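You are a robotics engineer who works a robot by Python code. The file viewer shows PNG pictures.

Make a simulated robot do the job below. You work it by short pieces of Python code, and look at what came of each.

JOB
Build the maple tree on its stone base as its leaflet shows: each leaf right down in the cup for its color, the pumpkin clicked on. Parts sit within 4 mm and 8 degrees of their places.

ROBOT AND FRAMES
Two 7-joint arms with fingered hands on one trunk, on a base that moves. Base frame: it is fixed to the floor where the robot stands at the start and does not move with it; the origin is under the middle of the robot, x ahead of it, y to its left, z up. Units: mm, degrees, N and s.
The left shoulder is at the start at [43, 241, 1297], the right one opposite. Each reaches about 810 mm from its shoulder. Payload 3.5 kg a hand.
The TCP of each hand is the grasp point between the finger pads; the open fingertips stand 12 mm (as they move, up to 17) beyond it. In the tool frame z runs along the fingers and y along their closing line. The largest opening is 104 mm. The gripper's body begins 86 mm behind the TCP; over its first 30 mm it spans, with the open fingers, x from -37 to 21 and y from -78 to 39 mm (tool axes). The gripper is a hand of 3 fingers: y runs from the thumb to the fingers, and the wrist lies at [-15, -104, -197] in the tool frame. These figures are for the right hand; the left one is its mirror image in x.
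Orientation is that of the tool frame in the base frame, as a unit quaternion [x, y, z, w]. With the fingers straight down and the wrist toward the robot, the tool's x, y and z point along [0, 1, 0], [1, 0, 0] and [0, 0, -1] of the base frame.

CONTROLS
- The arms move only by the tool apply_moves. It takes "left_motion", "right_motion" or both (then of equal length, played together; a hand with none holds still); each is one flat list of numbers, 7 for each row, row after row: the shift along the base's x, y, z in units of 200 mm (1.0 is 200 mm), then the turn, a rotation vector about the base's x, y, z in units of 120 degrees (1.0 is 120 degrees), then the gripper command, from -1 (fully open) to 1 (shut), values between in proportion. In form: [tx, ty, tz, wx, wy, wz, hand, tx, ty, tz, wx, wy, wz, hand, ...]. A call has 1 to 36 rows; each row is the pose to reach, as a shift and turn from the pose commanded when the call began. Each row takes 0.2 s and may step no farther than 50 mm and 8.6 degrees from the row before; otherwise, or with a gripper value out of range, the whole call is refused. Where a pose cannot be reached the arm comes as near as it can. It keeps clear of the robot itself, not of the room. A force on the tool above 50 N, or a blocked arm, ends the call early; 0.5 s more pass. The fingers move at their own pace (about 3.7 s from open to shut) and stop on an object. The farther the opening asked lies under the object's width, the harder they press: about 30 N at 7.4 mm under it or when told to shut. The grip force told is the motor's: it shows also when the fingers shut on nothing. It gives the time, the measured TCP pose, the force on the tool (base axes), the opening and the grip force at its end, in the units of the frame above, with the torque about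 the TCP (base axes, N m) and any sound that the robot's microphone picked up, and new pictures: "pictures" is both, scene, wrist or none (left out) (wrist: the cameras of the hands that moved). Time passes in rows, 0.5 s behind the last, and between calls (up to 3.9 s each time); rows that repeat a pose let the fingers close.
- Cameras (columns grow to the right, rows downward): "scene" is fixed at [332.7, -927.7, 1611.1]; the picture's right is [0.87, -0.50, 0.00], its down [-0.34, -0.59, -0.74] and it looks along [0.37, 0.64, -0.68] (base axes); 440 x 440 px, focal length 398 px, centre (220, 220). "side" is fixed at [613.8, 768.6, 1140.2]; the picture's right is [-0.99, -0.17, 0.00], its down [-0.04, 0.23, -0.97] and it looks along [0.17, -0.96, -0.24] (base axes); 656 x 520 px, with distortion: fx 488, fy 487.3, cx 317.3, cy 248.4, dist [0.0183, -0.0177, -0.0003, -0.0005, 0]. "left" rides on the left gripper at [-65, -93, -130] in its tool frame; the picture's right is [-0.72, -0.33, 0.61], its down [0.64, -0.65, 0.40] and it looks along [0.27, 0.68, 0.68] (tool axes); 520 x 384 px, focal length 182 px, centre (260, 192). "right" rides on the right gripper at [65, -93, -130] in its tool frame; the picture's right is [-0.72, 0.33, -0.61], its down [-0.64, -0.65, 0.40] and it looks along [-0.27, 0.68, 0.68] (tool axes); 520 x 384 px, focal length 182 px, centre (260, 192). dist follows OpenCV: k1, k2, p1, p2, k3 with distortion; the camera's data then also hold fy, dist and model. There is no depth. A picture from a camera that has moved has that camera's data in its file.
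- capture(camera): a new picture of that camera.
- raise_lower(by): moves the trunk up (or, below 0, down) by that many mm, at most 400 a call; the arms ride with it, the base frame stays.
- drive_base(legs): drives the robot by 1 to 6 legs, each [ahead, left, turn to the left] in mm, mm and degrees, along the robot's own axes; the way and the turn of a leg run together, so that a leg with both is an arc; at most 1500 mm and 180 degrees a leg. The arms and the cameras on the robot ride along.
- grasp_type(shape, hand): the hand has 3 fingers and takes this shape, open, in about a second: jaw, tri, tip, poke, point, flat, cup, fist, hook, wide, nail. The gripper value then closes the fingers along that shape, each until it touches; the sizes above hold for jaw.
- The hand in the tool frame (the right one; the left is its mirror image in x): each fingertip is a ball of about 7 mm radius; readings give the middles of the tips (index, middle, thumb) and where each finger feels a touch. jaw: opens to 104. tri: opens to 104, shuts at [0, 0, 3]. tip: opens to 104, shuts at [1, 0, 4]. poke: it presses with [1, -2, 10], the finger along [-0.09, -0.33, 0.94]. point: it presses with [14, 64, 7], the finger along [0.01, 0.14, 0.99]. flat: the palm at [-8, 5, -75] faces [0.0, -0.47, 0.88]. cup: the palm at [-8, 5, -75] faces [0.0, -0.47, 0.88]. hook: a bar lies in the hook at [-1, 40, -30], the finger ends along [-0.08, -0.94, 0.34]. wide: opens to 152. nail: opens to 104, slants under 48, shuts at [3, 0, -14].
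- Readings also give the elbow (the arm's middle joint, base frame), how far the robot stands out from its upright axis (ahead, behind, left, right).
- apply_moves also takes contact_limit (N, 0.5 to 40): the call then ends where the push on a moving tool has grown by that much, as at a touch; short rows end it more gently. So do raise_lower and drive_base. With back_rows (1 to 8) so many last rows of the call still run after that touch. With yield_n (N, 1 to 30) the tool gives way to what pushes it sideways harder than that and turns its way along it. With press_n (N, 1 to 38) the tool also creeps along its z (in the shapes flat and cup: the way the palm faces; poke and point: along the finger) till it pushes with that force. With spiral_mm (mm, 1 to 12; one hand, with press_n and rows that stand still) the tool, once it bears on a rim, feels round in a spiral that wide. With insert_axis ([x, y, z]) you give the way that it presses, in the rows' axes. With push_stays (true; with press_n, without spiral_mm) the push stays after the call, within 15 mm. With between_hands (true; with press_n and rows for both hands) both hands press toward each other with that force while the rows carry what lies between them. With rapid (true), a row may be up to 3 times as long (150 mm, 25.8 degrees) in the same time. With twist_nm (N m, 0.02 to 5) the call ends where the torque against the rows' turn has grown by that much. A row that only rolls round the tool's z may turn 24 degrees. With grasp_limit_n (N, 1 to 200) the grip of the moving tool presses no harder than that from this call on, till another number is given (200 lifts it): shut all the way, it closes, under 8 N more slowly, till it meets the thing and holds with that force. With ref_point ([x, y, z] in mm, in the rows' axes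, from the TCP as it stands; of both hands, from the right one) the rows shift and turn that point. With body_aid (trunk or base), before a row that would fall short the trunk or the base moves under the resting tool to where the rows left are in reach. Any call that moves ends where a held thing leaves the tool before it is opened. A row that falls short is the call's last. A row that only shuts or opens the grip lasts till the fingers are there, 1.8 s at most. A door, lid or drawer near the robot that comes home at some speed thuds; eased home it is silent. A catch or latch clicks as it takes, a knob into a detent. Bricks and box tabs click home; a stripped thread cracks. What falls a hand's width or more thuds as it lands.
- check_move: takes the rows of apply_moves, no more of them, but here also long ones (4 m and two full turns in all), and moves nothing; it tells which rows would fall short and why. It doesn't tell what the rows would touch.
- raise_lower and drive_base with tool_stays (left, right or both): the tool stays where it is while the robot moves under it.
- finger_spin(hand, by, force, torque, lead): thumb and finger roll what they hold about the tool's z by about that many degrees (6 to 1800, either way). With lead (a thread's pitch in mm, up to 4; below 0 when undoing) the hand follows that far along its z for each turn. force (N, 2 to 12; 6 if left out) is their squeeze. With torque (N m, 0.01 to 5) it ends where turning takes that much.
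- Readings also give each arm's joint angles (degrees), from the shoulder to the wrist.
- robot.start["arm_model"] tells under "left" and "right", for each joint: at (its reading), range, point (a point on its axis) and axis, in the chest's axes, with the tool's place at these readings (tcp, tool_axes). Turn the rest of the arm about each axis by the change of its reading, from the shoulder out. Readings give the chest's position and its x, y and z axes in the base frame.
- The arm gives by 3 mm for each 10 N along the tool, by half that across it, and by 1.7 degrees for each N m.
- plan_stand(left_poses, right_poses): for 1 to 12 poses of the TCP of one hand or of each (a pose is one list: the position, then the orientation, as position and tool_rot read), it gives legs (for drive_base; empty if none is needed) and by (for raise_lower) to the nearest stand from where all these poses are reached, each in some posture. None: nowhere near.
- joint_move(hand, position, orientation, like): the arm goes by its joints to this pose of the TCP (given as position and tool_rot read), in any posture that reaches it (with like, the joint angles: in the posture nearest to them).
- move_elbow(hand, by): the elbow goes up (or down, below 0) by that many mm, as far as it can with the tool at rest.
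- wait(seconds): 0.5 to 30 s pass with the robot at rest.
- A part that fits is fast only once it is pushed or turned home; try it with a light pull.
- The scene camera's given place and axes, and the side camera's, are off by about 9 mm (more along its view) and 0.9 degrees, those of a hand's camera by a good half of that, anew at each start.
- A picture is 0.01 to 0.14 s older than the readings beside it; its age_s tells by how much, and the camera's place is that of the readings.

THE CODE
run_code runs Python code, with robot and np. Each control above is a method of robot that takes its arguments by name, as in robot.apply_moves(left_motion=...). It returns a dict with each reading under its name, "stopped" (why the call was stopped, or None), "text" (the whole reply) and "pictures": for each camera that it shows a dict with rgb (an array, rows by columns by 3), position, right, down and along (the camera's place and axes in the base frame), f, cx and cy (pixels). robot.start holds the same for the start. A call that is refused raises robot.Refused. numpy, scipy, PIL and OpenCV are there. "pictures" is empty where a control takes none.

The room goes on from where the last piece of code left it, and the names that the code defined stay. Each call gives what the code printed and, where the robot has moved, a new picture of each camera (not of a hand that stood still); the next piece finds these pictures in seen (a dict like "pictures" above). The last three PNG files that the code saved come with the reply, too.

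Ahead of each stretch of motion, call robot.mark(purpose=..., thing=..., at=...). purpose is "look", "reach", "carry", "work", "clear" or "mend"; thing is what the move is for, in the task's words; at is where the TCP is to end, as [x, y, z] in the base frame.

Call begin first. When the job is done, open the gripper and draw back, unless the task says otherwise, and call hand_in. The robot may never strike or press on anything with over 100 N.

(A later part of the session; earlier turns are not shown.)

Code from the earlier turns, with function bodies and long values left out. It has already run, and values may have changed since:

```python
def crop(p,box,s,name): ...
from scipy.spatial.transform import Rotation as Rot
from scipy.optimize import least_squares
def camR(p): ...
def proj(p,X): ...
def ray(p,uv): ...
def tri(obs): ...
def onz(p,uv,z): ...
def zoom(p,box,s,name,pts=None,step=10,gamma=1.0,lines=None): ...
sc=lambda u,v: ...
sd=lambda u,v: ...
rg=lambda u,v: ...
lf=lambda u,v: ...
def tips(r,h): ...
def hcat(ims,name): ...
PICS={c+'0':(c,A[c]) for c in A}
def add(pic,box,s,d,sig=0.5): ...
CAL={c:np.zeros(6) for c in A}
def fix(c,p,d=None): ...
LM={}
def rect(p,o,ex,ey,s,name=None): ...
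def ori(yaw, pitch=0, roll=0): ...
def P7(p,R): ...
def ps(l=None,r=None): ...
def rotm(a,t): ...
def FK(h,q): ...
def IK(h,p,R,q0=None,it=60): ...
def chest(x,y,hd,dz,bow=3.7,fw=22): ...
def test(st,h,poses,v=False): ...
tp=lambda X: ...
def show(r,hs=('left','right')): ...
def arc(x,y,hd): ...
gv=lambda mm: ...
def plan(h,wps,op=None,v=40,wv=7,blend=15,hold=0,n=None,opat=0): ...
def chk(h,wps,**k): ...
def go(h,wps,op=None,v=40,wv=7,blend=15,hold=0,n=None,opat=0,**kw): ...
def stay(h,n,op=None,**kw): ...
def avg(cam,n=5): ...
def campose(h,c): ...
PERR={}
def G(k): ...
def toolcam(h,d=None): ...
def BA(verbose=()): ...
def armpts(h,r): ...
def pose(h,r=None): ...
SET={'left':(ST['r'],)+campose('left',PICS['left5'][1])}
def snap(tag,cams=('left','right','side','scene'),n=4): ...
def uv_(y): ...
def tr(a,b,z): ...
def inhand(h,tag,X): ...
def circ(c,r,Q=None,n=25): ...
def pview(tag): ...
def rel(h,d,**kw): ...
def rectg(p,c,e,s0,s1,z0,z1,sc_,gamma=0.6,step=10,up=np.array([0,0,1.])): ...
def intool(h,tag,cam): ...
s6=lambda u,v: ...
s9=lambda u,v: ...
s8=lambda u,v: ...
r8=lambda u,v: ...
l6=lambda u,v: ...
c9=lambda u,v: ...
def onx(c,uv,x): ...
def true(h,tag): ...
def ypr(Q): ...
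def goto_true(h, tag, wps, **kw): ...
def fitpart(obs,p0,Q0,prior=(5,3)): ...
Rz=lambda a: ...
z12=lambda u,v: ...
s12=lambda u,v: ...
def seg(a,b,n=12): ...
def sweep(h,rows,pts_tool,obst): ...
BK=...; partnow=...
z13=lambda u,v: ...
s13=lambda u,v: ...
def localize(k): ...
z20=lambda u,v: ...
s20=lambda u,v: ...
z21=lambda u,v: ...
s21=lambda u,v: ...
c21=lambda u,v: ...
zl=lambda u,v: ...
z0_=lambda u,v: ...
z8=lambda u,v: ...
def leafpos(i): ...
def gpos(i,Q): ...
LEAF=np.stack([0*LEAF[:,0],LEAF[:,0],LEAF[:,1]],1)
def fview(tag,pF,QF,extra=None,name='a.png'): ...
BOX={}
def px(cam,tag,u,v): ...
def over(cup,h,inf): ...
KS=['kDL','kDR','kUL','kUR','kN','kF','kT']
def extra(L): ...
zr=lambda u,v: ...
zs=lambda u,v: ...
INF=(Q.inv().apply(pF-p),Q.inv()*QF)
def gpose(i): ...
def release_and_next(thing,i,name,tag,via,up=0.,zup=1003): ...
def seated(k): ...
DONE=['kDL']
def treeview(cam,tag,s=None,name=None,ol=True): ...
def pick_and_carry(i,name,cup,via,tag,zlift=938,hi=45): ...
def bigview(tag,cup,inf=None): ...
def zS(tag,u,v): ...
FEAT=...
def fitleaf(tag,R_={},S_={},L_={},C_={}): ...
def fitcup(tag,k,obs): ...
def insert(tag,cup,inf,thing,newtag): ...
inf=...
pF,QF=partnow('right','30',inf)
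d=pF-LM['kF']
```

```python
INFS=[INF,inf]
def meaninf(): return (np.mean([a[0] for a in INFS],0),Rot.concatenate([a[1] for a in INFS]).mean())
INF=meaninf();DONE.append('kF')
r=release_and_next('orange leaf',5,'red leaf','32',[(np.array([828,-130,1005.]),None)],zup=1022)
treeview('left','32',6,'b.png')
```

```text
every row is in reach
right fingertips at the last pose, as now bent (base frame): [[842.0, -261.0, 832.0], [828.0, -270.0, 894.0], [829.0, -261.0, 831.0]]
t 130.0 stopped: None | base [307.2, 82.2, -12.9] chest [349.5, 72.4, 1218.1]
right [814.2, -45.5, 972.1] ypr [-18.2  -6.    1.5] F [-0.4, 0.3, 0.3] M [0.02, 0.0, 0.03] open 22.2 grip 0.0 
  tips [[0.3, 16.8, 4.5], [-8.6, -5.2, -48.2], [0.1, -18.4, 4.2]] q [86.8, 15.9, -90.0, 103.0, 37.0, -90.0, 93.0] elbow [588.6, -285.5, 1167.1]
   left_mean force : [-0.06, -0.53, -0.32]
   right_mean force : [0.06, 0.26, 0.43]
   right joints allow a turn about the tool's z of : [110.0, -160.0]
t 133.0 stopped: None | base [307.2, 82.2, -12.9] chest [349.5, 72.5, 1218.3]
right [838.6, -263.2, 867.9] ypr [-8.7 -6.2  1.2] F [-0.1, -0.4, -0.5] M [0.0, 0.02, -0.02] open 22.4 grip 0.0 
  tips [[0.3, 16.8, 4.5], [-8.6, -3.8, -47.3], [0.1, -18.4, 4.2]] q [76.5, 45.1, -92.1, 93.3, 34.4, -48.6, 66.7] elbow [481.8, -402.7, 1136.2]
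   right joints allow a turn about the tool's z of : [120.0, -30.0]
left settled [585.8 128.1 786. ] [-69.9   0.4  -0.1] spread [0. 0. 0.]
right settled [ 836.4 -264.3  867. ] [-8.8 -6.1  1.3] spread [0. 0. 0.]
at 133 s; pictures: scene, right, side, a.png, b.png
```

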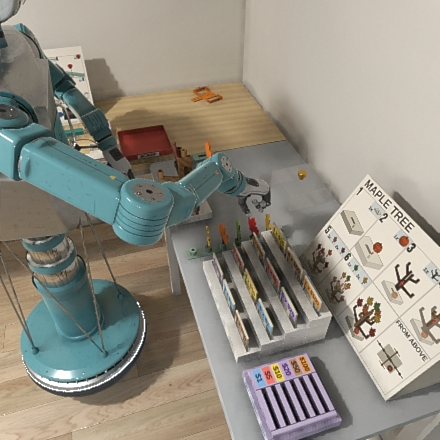

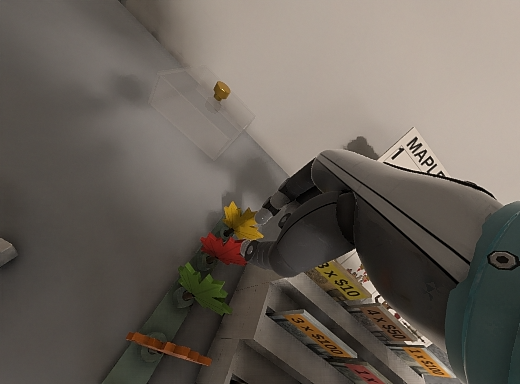

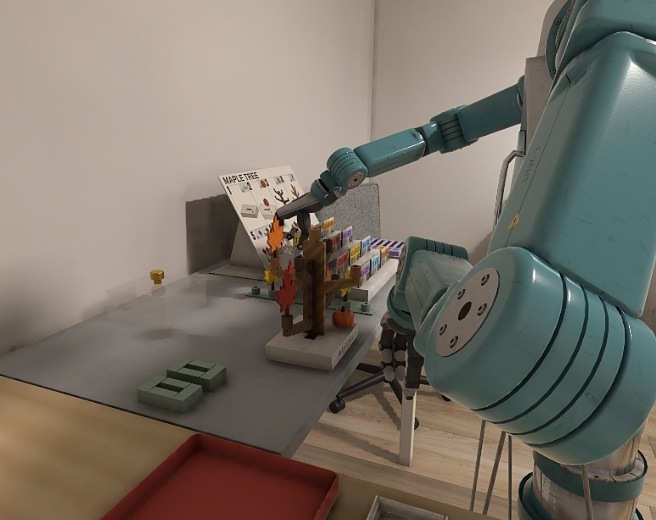

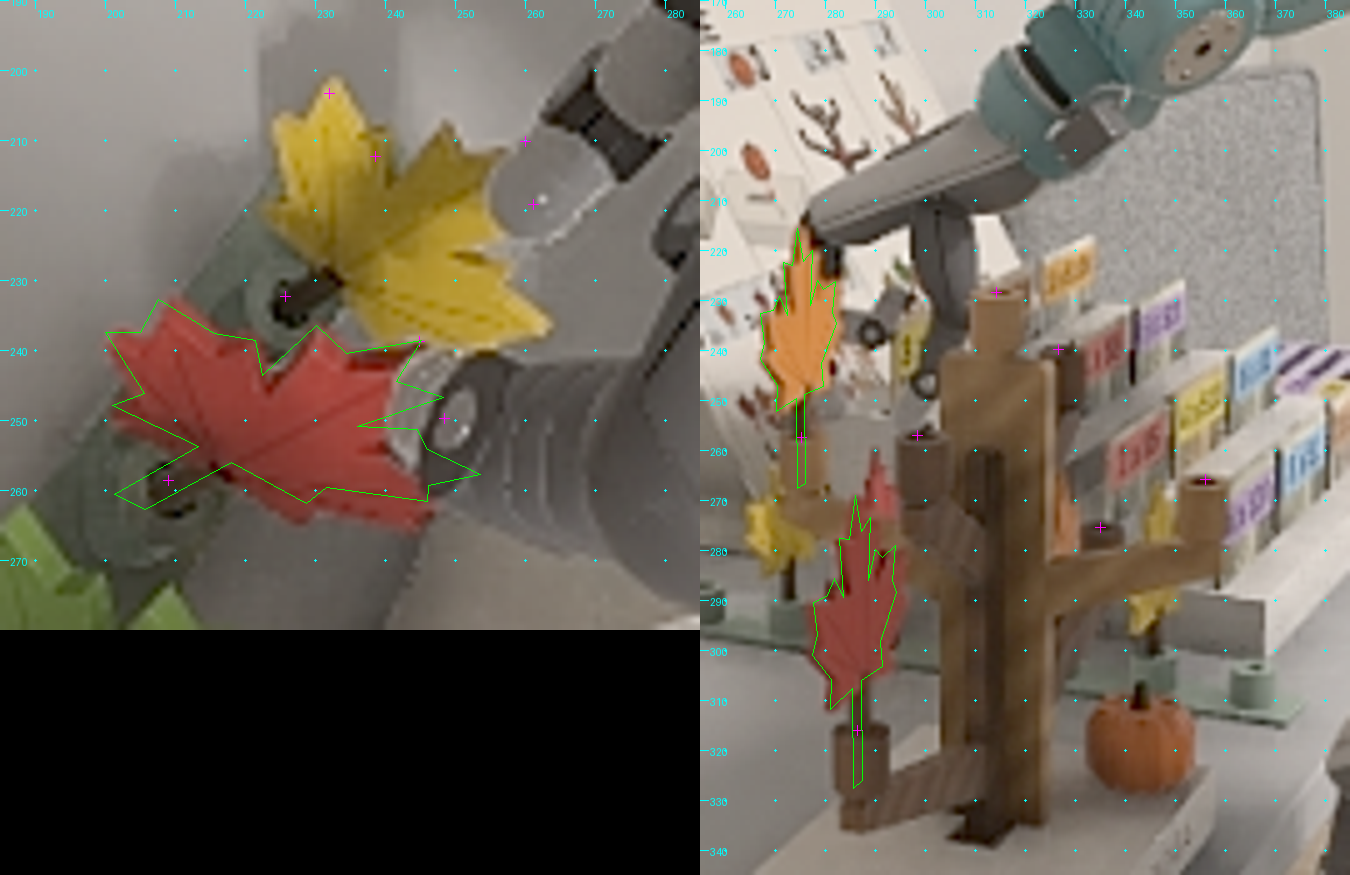

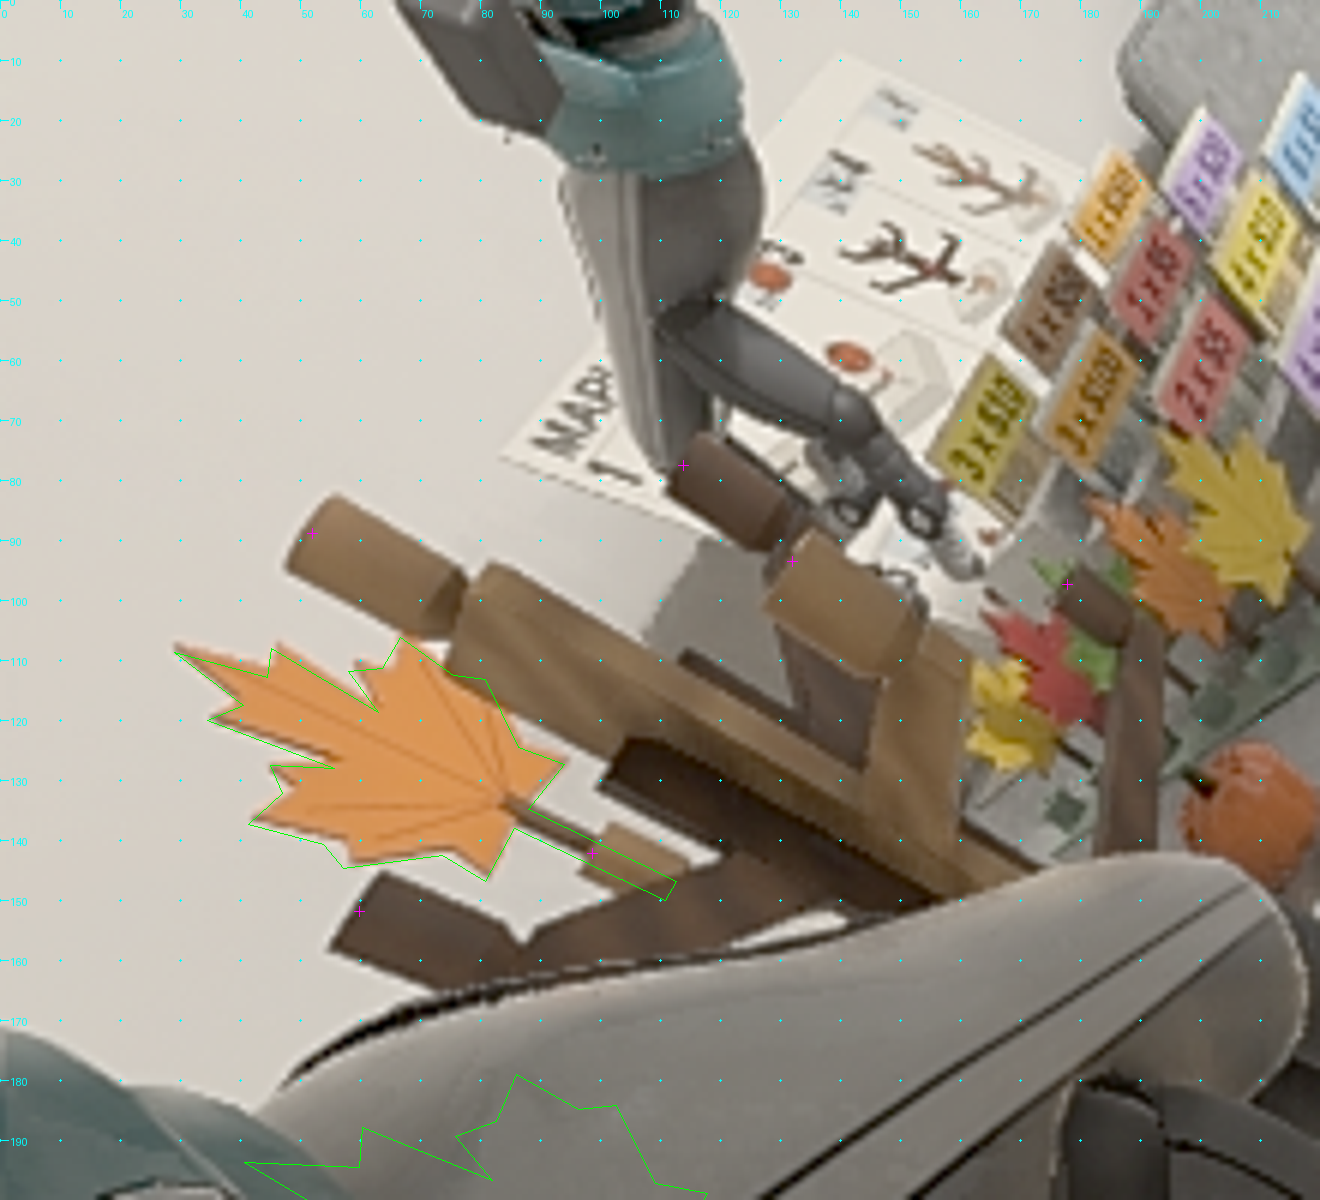

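```python
r=pick_and_carry(5,'red leaf','kDR',[],'33',zlift=958,hi=22)
```

```text
every row is in reach
right fingertips at the last pose, as now bent (base frame): [[736.0, -146.0, 911.0], [708.0, -147.0, 959.0], [703.0, -135.0, 908.0]]
t 134.5 stopped: None | base [307.2, 82.2, -12.9] chest [349.7, 72.4, 1217.7]
right [836.7, -261.8, 835.4] ypr [-8.2 -6.1  1.4] F [-0.4, 0.3, 0.1] M [-0.02, -0.01, -0.02] open 22.4 grip 0.0 
  tips [[0.3, 16.8, 4.5], [-8.6, -3.8, -47.3], [0.1, -18.4, 4.2]] q [73.8, 43.3, -94.0, 89.5, 30.6, -44.6, 69.2] elbow [483.3, -397.3, 1122.1]
   right joints allow a turn about the tool's z of : [120.0, -30.0]
t 136.4 stopped: None | base [307.2, 82.2, -12.9] chest [349.7, 72.4, 1217.6]
right [836.7, -261.9, 835.2] ypr [-8.2 -6.1  1.4] F [0.5, -0.1, -0.6] M [-0.01, 0.02, -0.04] open 1.8 grip 14.9 
  tips [[5.3, 4.1, 4.2], [-8.1, -3.5, -54.2], [-1.8, -6.7, 2.4]] q [73.8, 43.3, -94.0, 89.5, 30.6, -44.6, 69.2] elbow [483.3, -397.3, 1122.1]
   left_mean force : [-0.08, 0.01, -0.05]
   right_mean force : [-0.19, 0.21, 0.01]
   right_touch : [[3.0, 1.5, 3.2], None, [1.0, -2.3, 3.6]]
   right joints allow a turn about the tool's z of : [120.0, -30.0]
t 137.6 stopped: None | base [307.2, 82.2, -12.9] chest [349.7, 72.4, 1217.6]
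right [836.2, -262.7, 859.3] ypr [-8.2 -6.1  1.4] F [-1.0, -0.4, -0.6] M [0.01, 0.02, 0.02] open 1.1 grip 15.4 
  tips [[2.0, 4.7, 4.3], [-9.2, -3.2, -57.4], [-1.7, -7.7, 2.0]] q [76.1, 44.8, -93.2, 92.6, 33.4, -47.3, 67.5] elbow [483.8, -402.3, 1130.8]
   right_touch : [[-0.2, 0.6, 2.1], None, [0.3, -3.2, 3.3]]
   right joints allow a turn about the tool's z of : [120.0, -30.0]
t 140.1 stopped: None | base [307.2, 82.2, -12.9] chest [349.5, 72.4, 1218.2]
right [719.1, -141.2, 940.8] ypr [-18.5  -5.6   1.2] F [-0.7, -0.1, 0.2] M [0.01, 0.04, -0.02] open 1.3 grip 14.9 
  tips [[2.0, 4.7, 4.3], [-9.2, -3.2, -57.4], [0.8, -7.9, 1.7]] q [81.3, 39.5, -93.5, 129.6, 29.7, -91.4, 97.1] elbow [510.9, -388.5, 1147.5]
   right_touch : [[1.4, 0.2, 2.9], None, [3.0, -3.2, 3.1]]
   right joints allow a turn about the tool's z of : [80.0, -250.0]
left settled [585.9 128.3 786. ] [-69.9   0.4  -0. ] spread [0. 0. 0.]
right settled [ 718.  -141.5  939.6] [-18.5  -5.7   1.3] spread [0. 0. 0.]
at 140 s; pictures: scene, right, side, a.png, b.png
```

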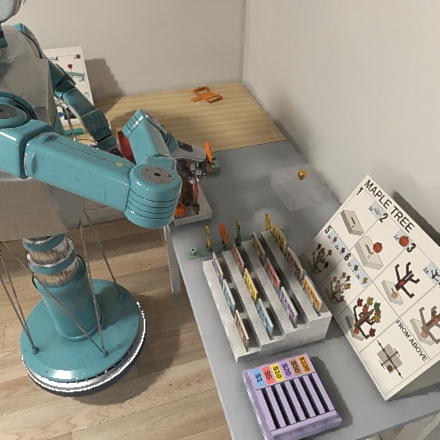

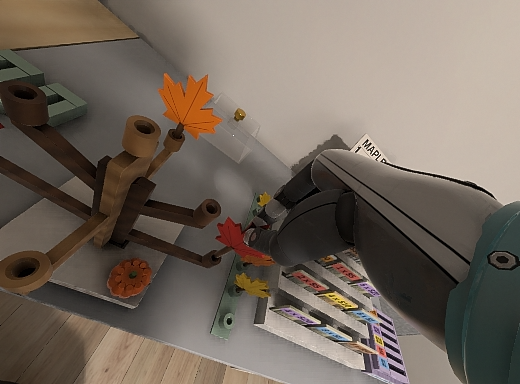

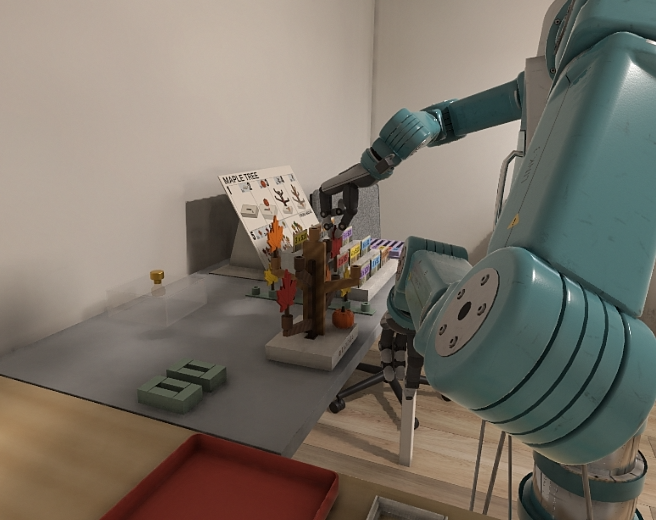

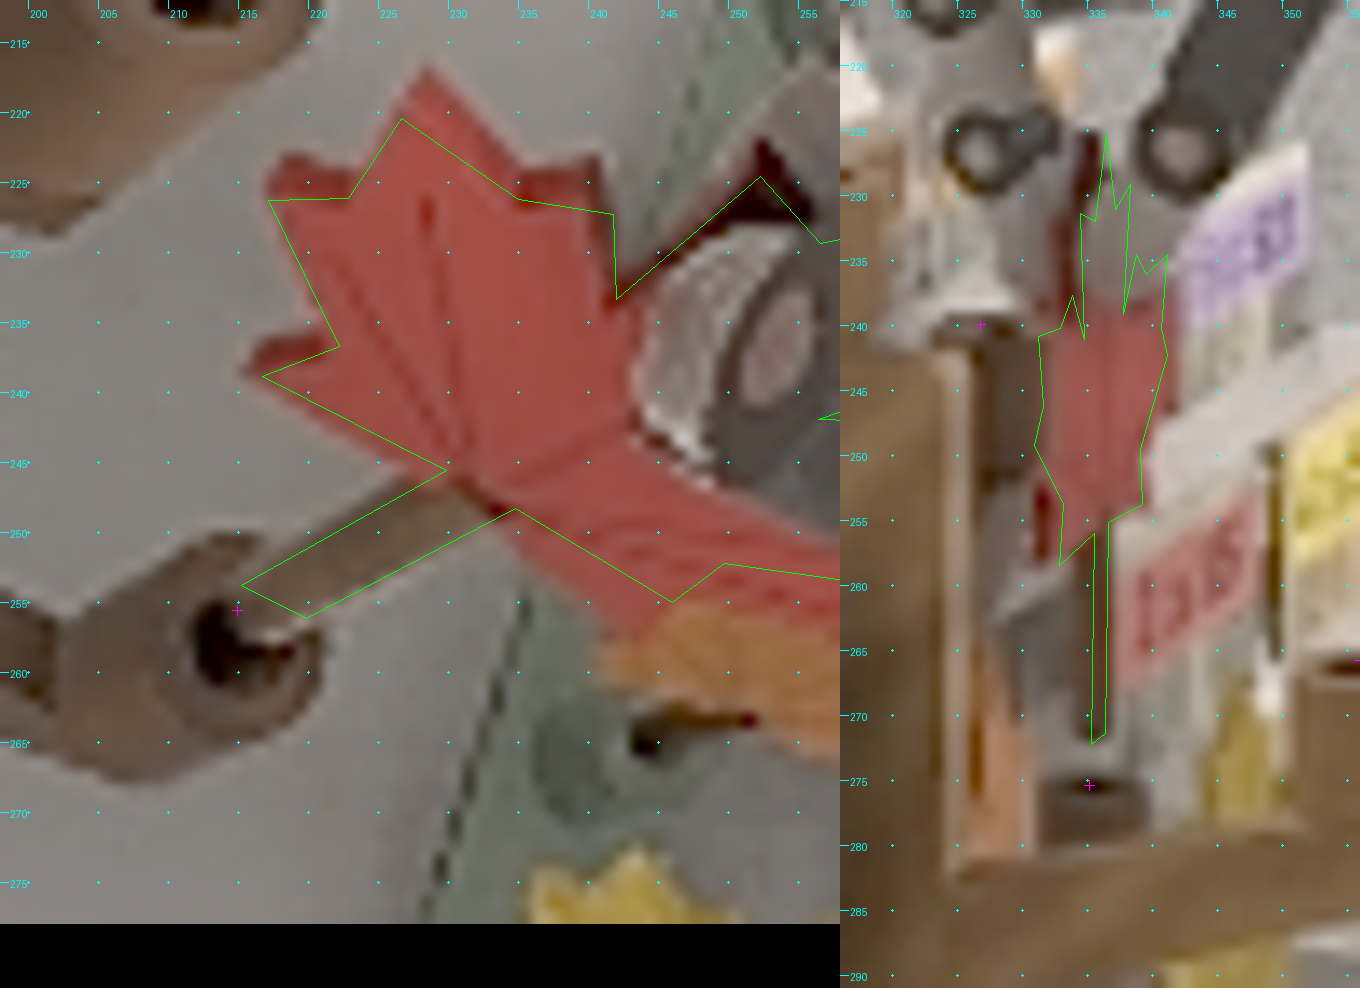

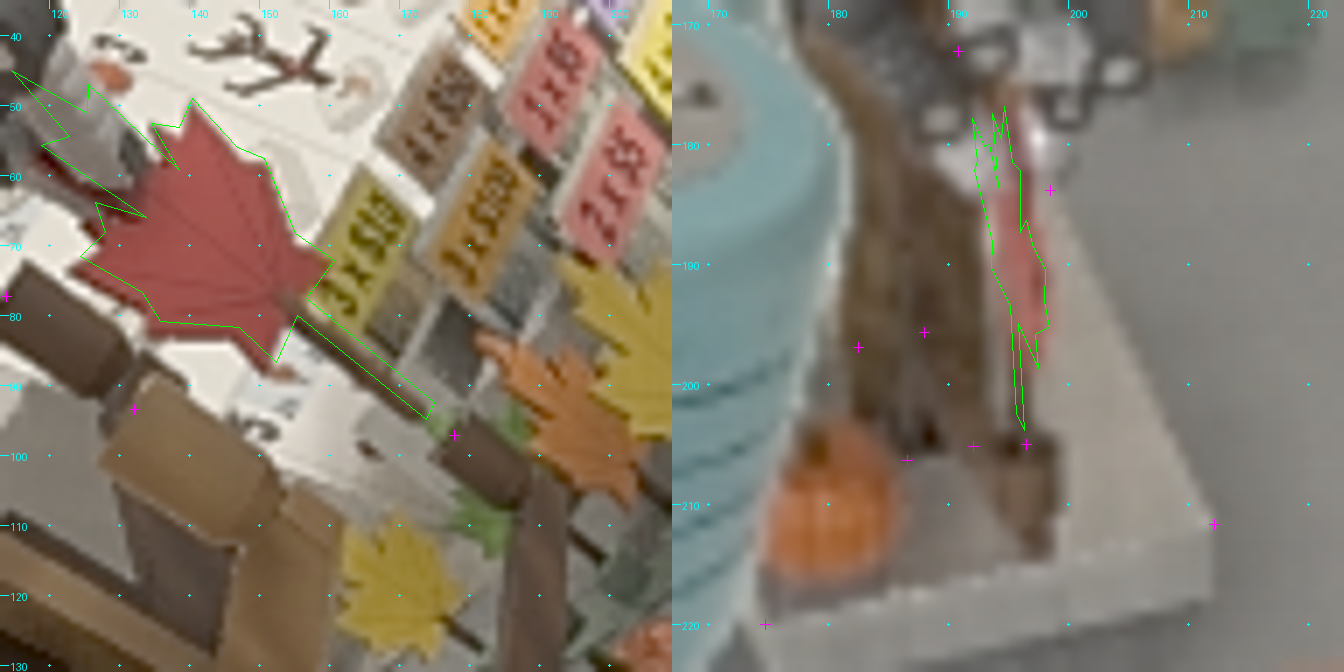

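```python
def loc1(tag,k,uv):
    c,p=PICS['right'+tag];PERR['left'+tag]=PERR['left24']
    s=least_squares(lambda x:np.concatenate([(proj(fix(c,p,CAL[c]+x),LM[k])-uv)/0.6,x/np.array([1,1,1,.1,.1,.1])]),np.zeros(6));PERR['right'+tag]=s.x
loc1('33','kDR',zr(231,629))
fitcup('33','kDR',[('right',zr(231,629)),('side',zS('33',1091,785)),('left',px('left','33',455,434))])
inf=fitleaf('33',dict(A=(428,72),B=(272,177),C=(246,360),E=(762,150),S=(277,596)),dict(S=(1092,741),T=(1090,130),C=(1042,566)),dict(S=(428,415),C=(271,372),A=(73,272),B=(158,337),Cr=(336,262),Ar=(194,103)))
pF,QF=partnow('right','33',inf);d=pF-LM['kDR'];print(d)
if np.linalg.norm(d[:2])<3: r=insert('33','kDR',inf,'red leaf','34')
```

```text
kDR [ 717.6 -141.7  853.9] moved [-0.5 -0.1  0.1]
fit [ 717.9 -141.5  859. ] ypr [-15.43, 1.12, 0.01] sd [0.39, 0.5, 0.26, 0.41, 0.45, 0.97] res [-1.5  1.2  0.9 -0.8  2.2 -0.2 -0.   0.3 -0.9  1.1 -0.2 -0.2 -0.1  0.6 -0.3  0.1 -0.1  0.4  0.1  0.1  0.4  0.1 -1.  -0.5 -0.7  0.7 -0.6  0.1]
[-2.1 -9.2 80.5] [ 3.  7. -1.]
[0.3 0.2 5.1]
stem end rel cup before [0.4 0.2 7.1]
t 142.6 stopped: None | base [307.2, 82.2, -12.9] chest [349.5, 72.4, 1218.2]
right [716.7, -141.1, 914.8] ypr [-14.9  -6.9   0.9] F [-0.5, -0.4, 0.2] M [0.02, 0.02, -0.02] open 1.6 grip 15.4 
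  tips [[0.4, 5.3, 3.5], [-9.2, -3.2, -57.4], [1.5, -8.3, 1.4]] q [78.2, 40.6, -96.3, 129.0, 23.3, -87.0, 95.6] elbow [503.3, -391.6, 1132.1]
   right_touch : [[1.9, 1.1, 2.7], None, [1.1, -3.2, 2.8]]
   right joints allow a turn about the tool's z of : [80.0, -70.0]
left settled [585.8 128.2 786. ] [-69.9   0.4  -0. ] spread [0. 0. 0.]
right settled [ 717.8 -141.1  913.6] [-14.8  -7.    0.9] spread [0. 0. 0.]
stem end rel cup [  0.6  -0.4 -19.3]
at 143 s; pictures: scene, right, side, a.png, b.png
```

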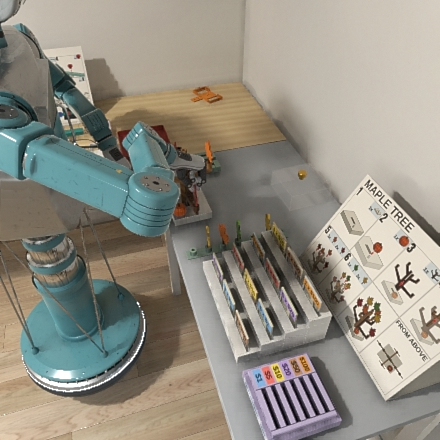

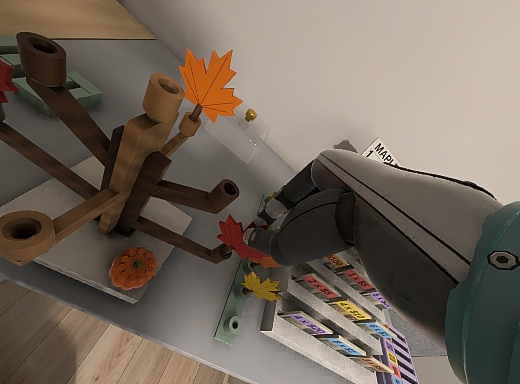

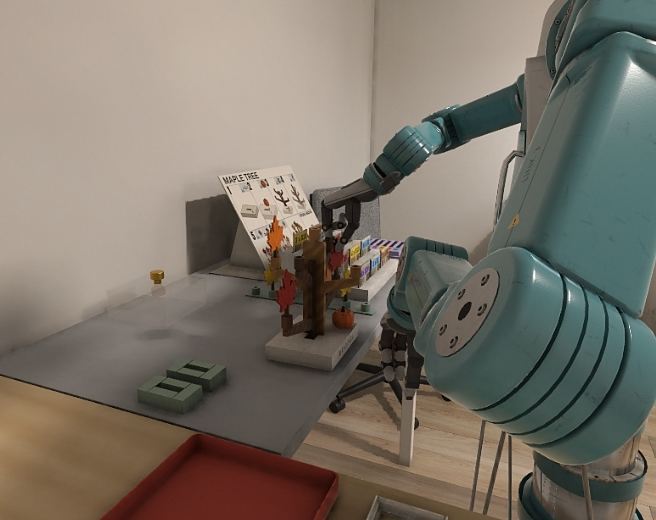

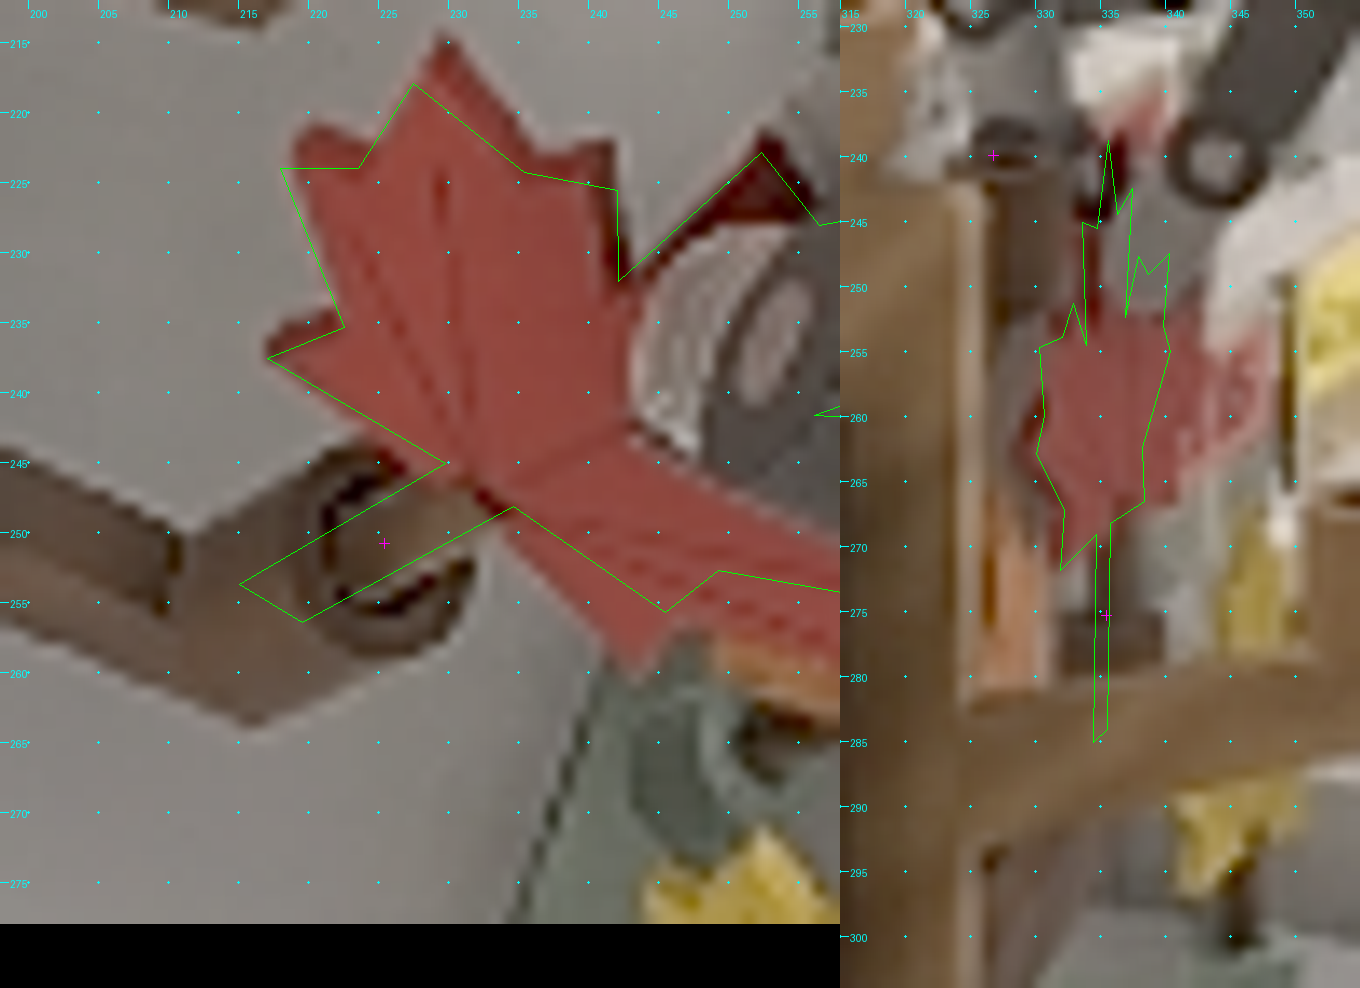

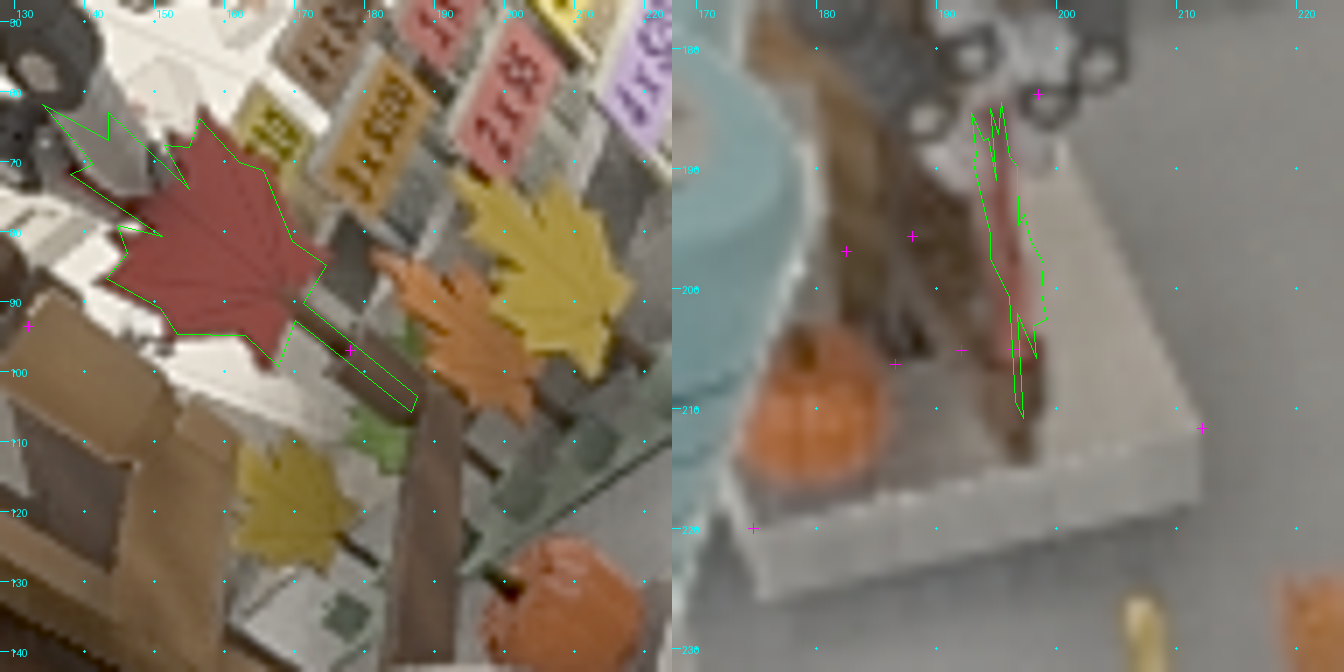

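```python
loc1('34','kDR',zr(384,545))
def fitleaf(tag,R_={},S_={},L_={},C_={}):
    ob=[(G('right'+tag),FEAT[k],zr(*v),.5 if k=='S' else .7) for k,v in R_.items()]+[(G('side'+tag),FEAT[k],zS(tag,*v),.3 if k=='S' else .5) for k,v in S_.items()]
    ob+=[(G('left'+tag),FEAT[k],px('left',tag,*v),.6) for k,v in L_.items()]+[(G('scene'+tag),FEAT[k],px('scene',tag,*v),.5) for k,v in C_.items()]
    pF,QF=fitpart(ob,*partnow('right',tag,INF),prior=(6,15))
    p,Q=true('right',tag);inf=(Q.inv().apply(pF-p),Q.inv()*QF);print(inf[0],(ori(0)*inf[1]).as_euler('ZYX',degrees=True));return inf
FEAT['M']=(0,0,20.5)
inf=fitleaf('34',dict(A=(445,38),B=(295,145),C=(267,340),D=(637,686),E=(768,135),M=(384,545)),dict(T=(1112,135),C=(1057,570),B=(1019,440),Cr=(1178,505),Ar=(1203,285),M=(1110,616)),dict(C=(278,370),A=(101,280),B=(176,338),Cr=(328,260),Ar=(199,103)))
snap('35',('right',));print(np.abs(PICS['right35'][1]['rgb'][210:265,210:260].astype(int)-PICS['right34'][1]['rgb'][210:265,210:260]).mean())
```

```text
fit [ 716.2 -141.   832.9] ypr [-19.68, 0.83, -0.07] sd [0.59, 0.6, 0.29, 0.49, 0.62, 0.74] res [-0.9  1.3  0.7 -0.9  0.7  0.5  0.1 -0.5  0.3  1.1 -1.2  1.3  0.3  0.4 -0.4 -0.4 -0.2  1.4 -1.2 -0.2 -0.2 -4.5  0.5  0.7 -1.1 -0.1 -0.7  1.1 -1.9
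  0.6  1.  -0.3  1.6  1.2]
[ -1.7 -11.5  79.9] [-5.   7.7 -1.6]
right settled [ 717.8 -141.1  913.6] [-14.8  -7.    0.9] spread [0. 0. 0.]
1.108121212121212
at 143 s; pictures: none, as the robot has not moved
```

```python
def twist(tag,cup,deg,thing,newtag,inf,dz=0):
    p,Q=true('right',tag);c=LM[cup];R=Rz(deg);pt=c+R.apply(p-c)+[0,0,dz]
    robot.mark(purpose='work',thing=thing,at=pt.tolist())
    r=goto_true('right',tag,[(pt,R*Q)],v=5,wv=4)
    snap(newtag);PERR['left'+newtag]=PERR['left24'];bigview(newtag,cup,inf);return r
r=twist('34','kDR',9,'red leaf','36',inf)
```

```text
t 144.0 stopped: None | base [307.2, 82.2, -12.9] chest [349.6, 72.4, 1218.0]
right [716.7, -141.7, 914.8] ypr [-6.1 -7.2  1. ] F [0.4, 0.4, -0.1] M [-0.04, -0.01, 0.01] open 1.7 grip 14.8 
  tips [[4.8, 4.5, 4.1], [-9.1, -2.6, -58.9], [0.3, -7.0, 1.7]] q [80.2, 44.8, -98.4, 129.7, 23.2, -77.0, 89.1] elbow [487.9, -405.4, 1145.7]
   right_touch : [[3.0, 1.4, 3.7], None, [1.8, -2.9, 3.4]]
   right joints allow a turn about the tool's z of : [90.0, -60.0]
left settled [585.8 128.3 786. ] [-69.9   0.4  -0. ] spread [0. 0. 0.]
right settled [ 717.3 -140.9  913.9] [-6.2 -7.2  1.1] spread [0. 0. 0.]
at 144 s; pictures: scene, right, side, a.png, b.png
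```

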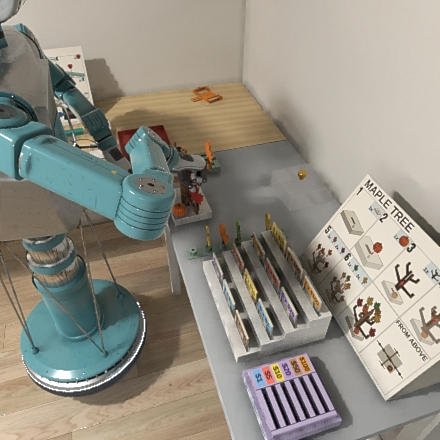

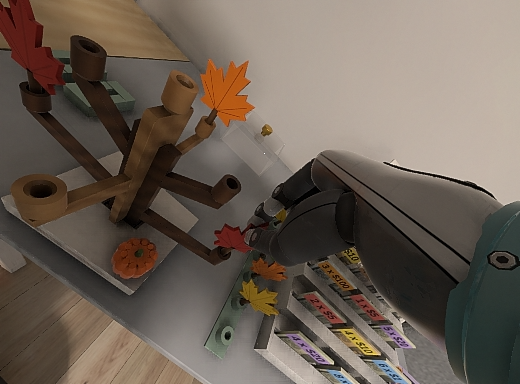

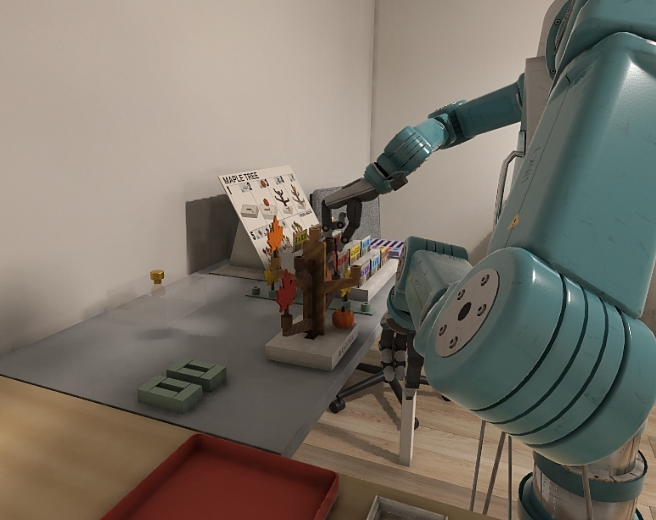

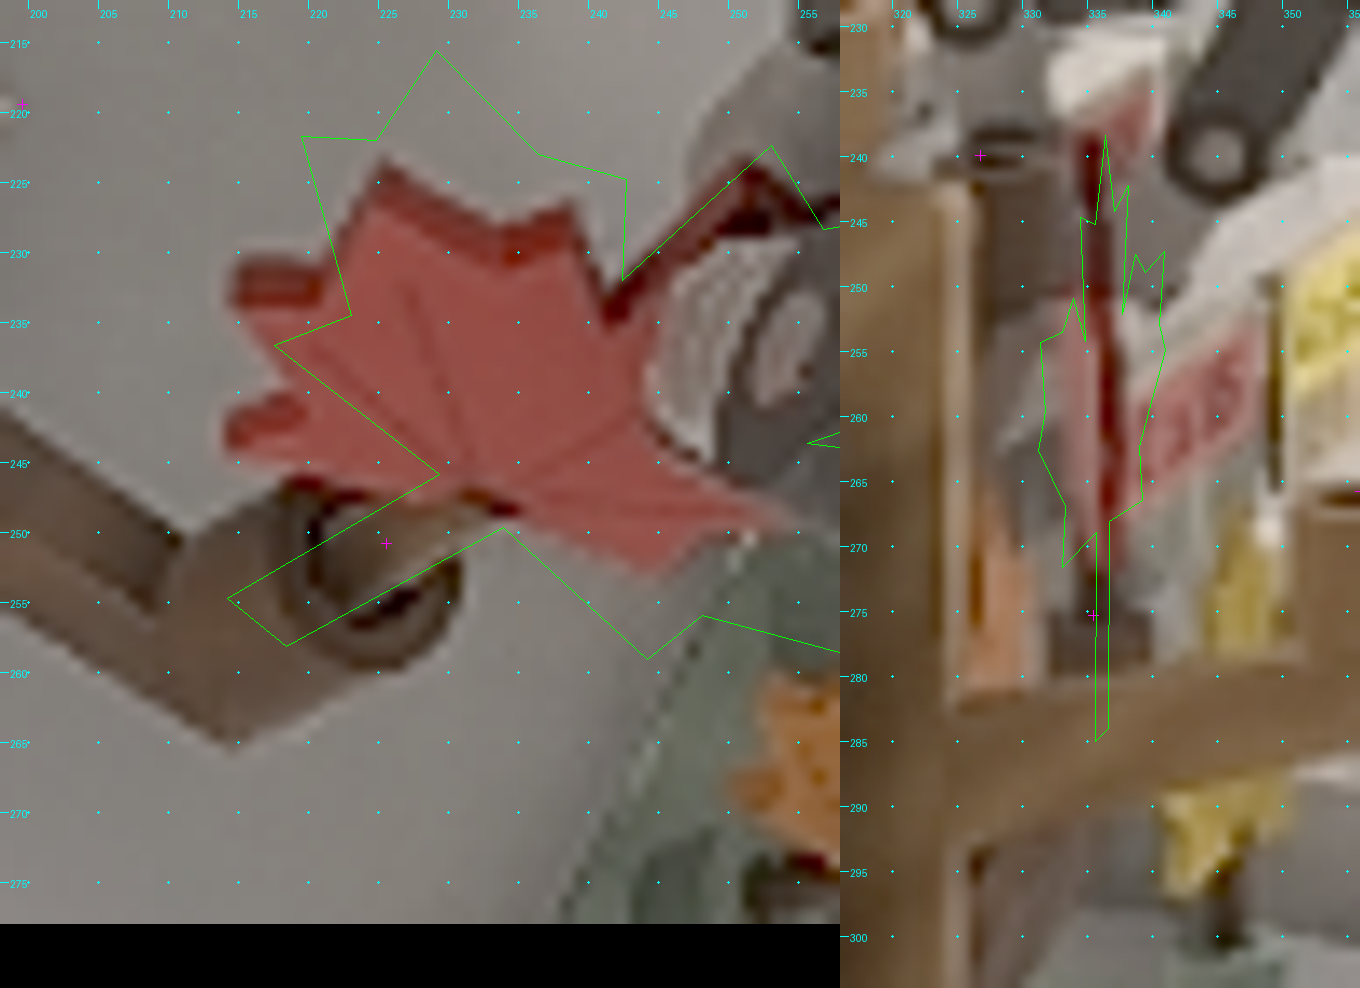

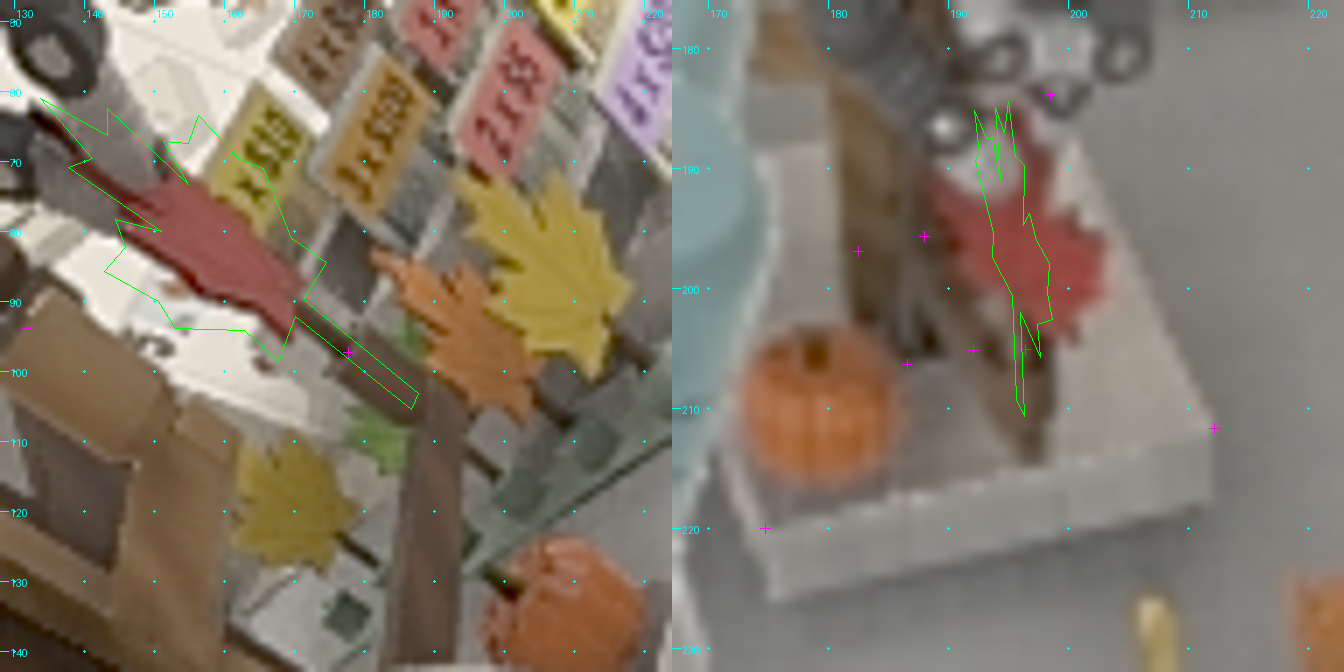

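```python
p,Q=true('right','36');c=LM['kDR'];R=Rz(-11);pt=c+R.apply(p-c)
robot.mark(purpose='mend',thing='red leaf',at=pt.tolist())
r=goto_true('right','36',[(pt,R*Q)],v=5,wv=4,hold=2,grasp_limit_n=6)
snap('37');PERR['left37']=PERR['left24'];bigview('37','kDR',INF)
```

```text
t 145.7 stopped: None | base [307.2, 82.2, -12.9] chest [349.6, 72.4, 1218.0]
right [717.0, -141.3, 915.8] ypr [-16.9  -7.2   1.1] F [-0.3, -0.7, -0.9] M [-0.01, 0.01, 0.0] open 0.7 grip 6.3 
  tips [[1.2, 5.7, 3.9], [-9.1, -2.6, -58.9], [1.5, -8.6, 3.2]] q [78.1, 39.7, -96.2, 128.6, 23.4, -88.9, 97.3] elbow [506.1, -387.4, 1132.0]
   left_mean force : [0.15, 0.04, 0.26]
   right_mean force : [-0.15, -0.01, 0.19]
   right_touch : [[1.6, 0.7, 4.1], None, [2.0, -2.7, 3.2]]
   right joints allow a turn about the tool's z of : [80.0, -70.0]
left settled [585.8 128.1 786. ] [-69.9   0.4  -0.1] spread [0. 0. 0.]
right settled [ 717.7 -140.8  915.4] [-16.9  -7.    1. ] spread [0. 0. 0.]
at 146 s; pictures: scene, right, side, a.png, b.png
```

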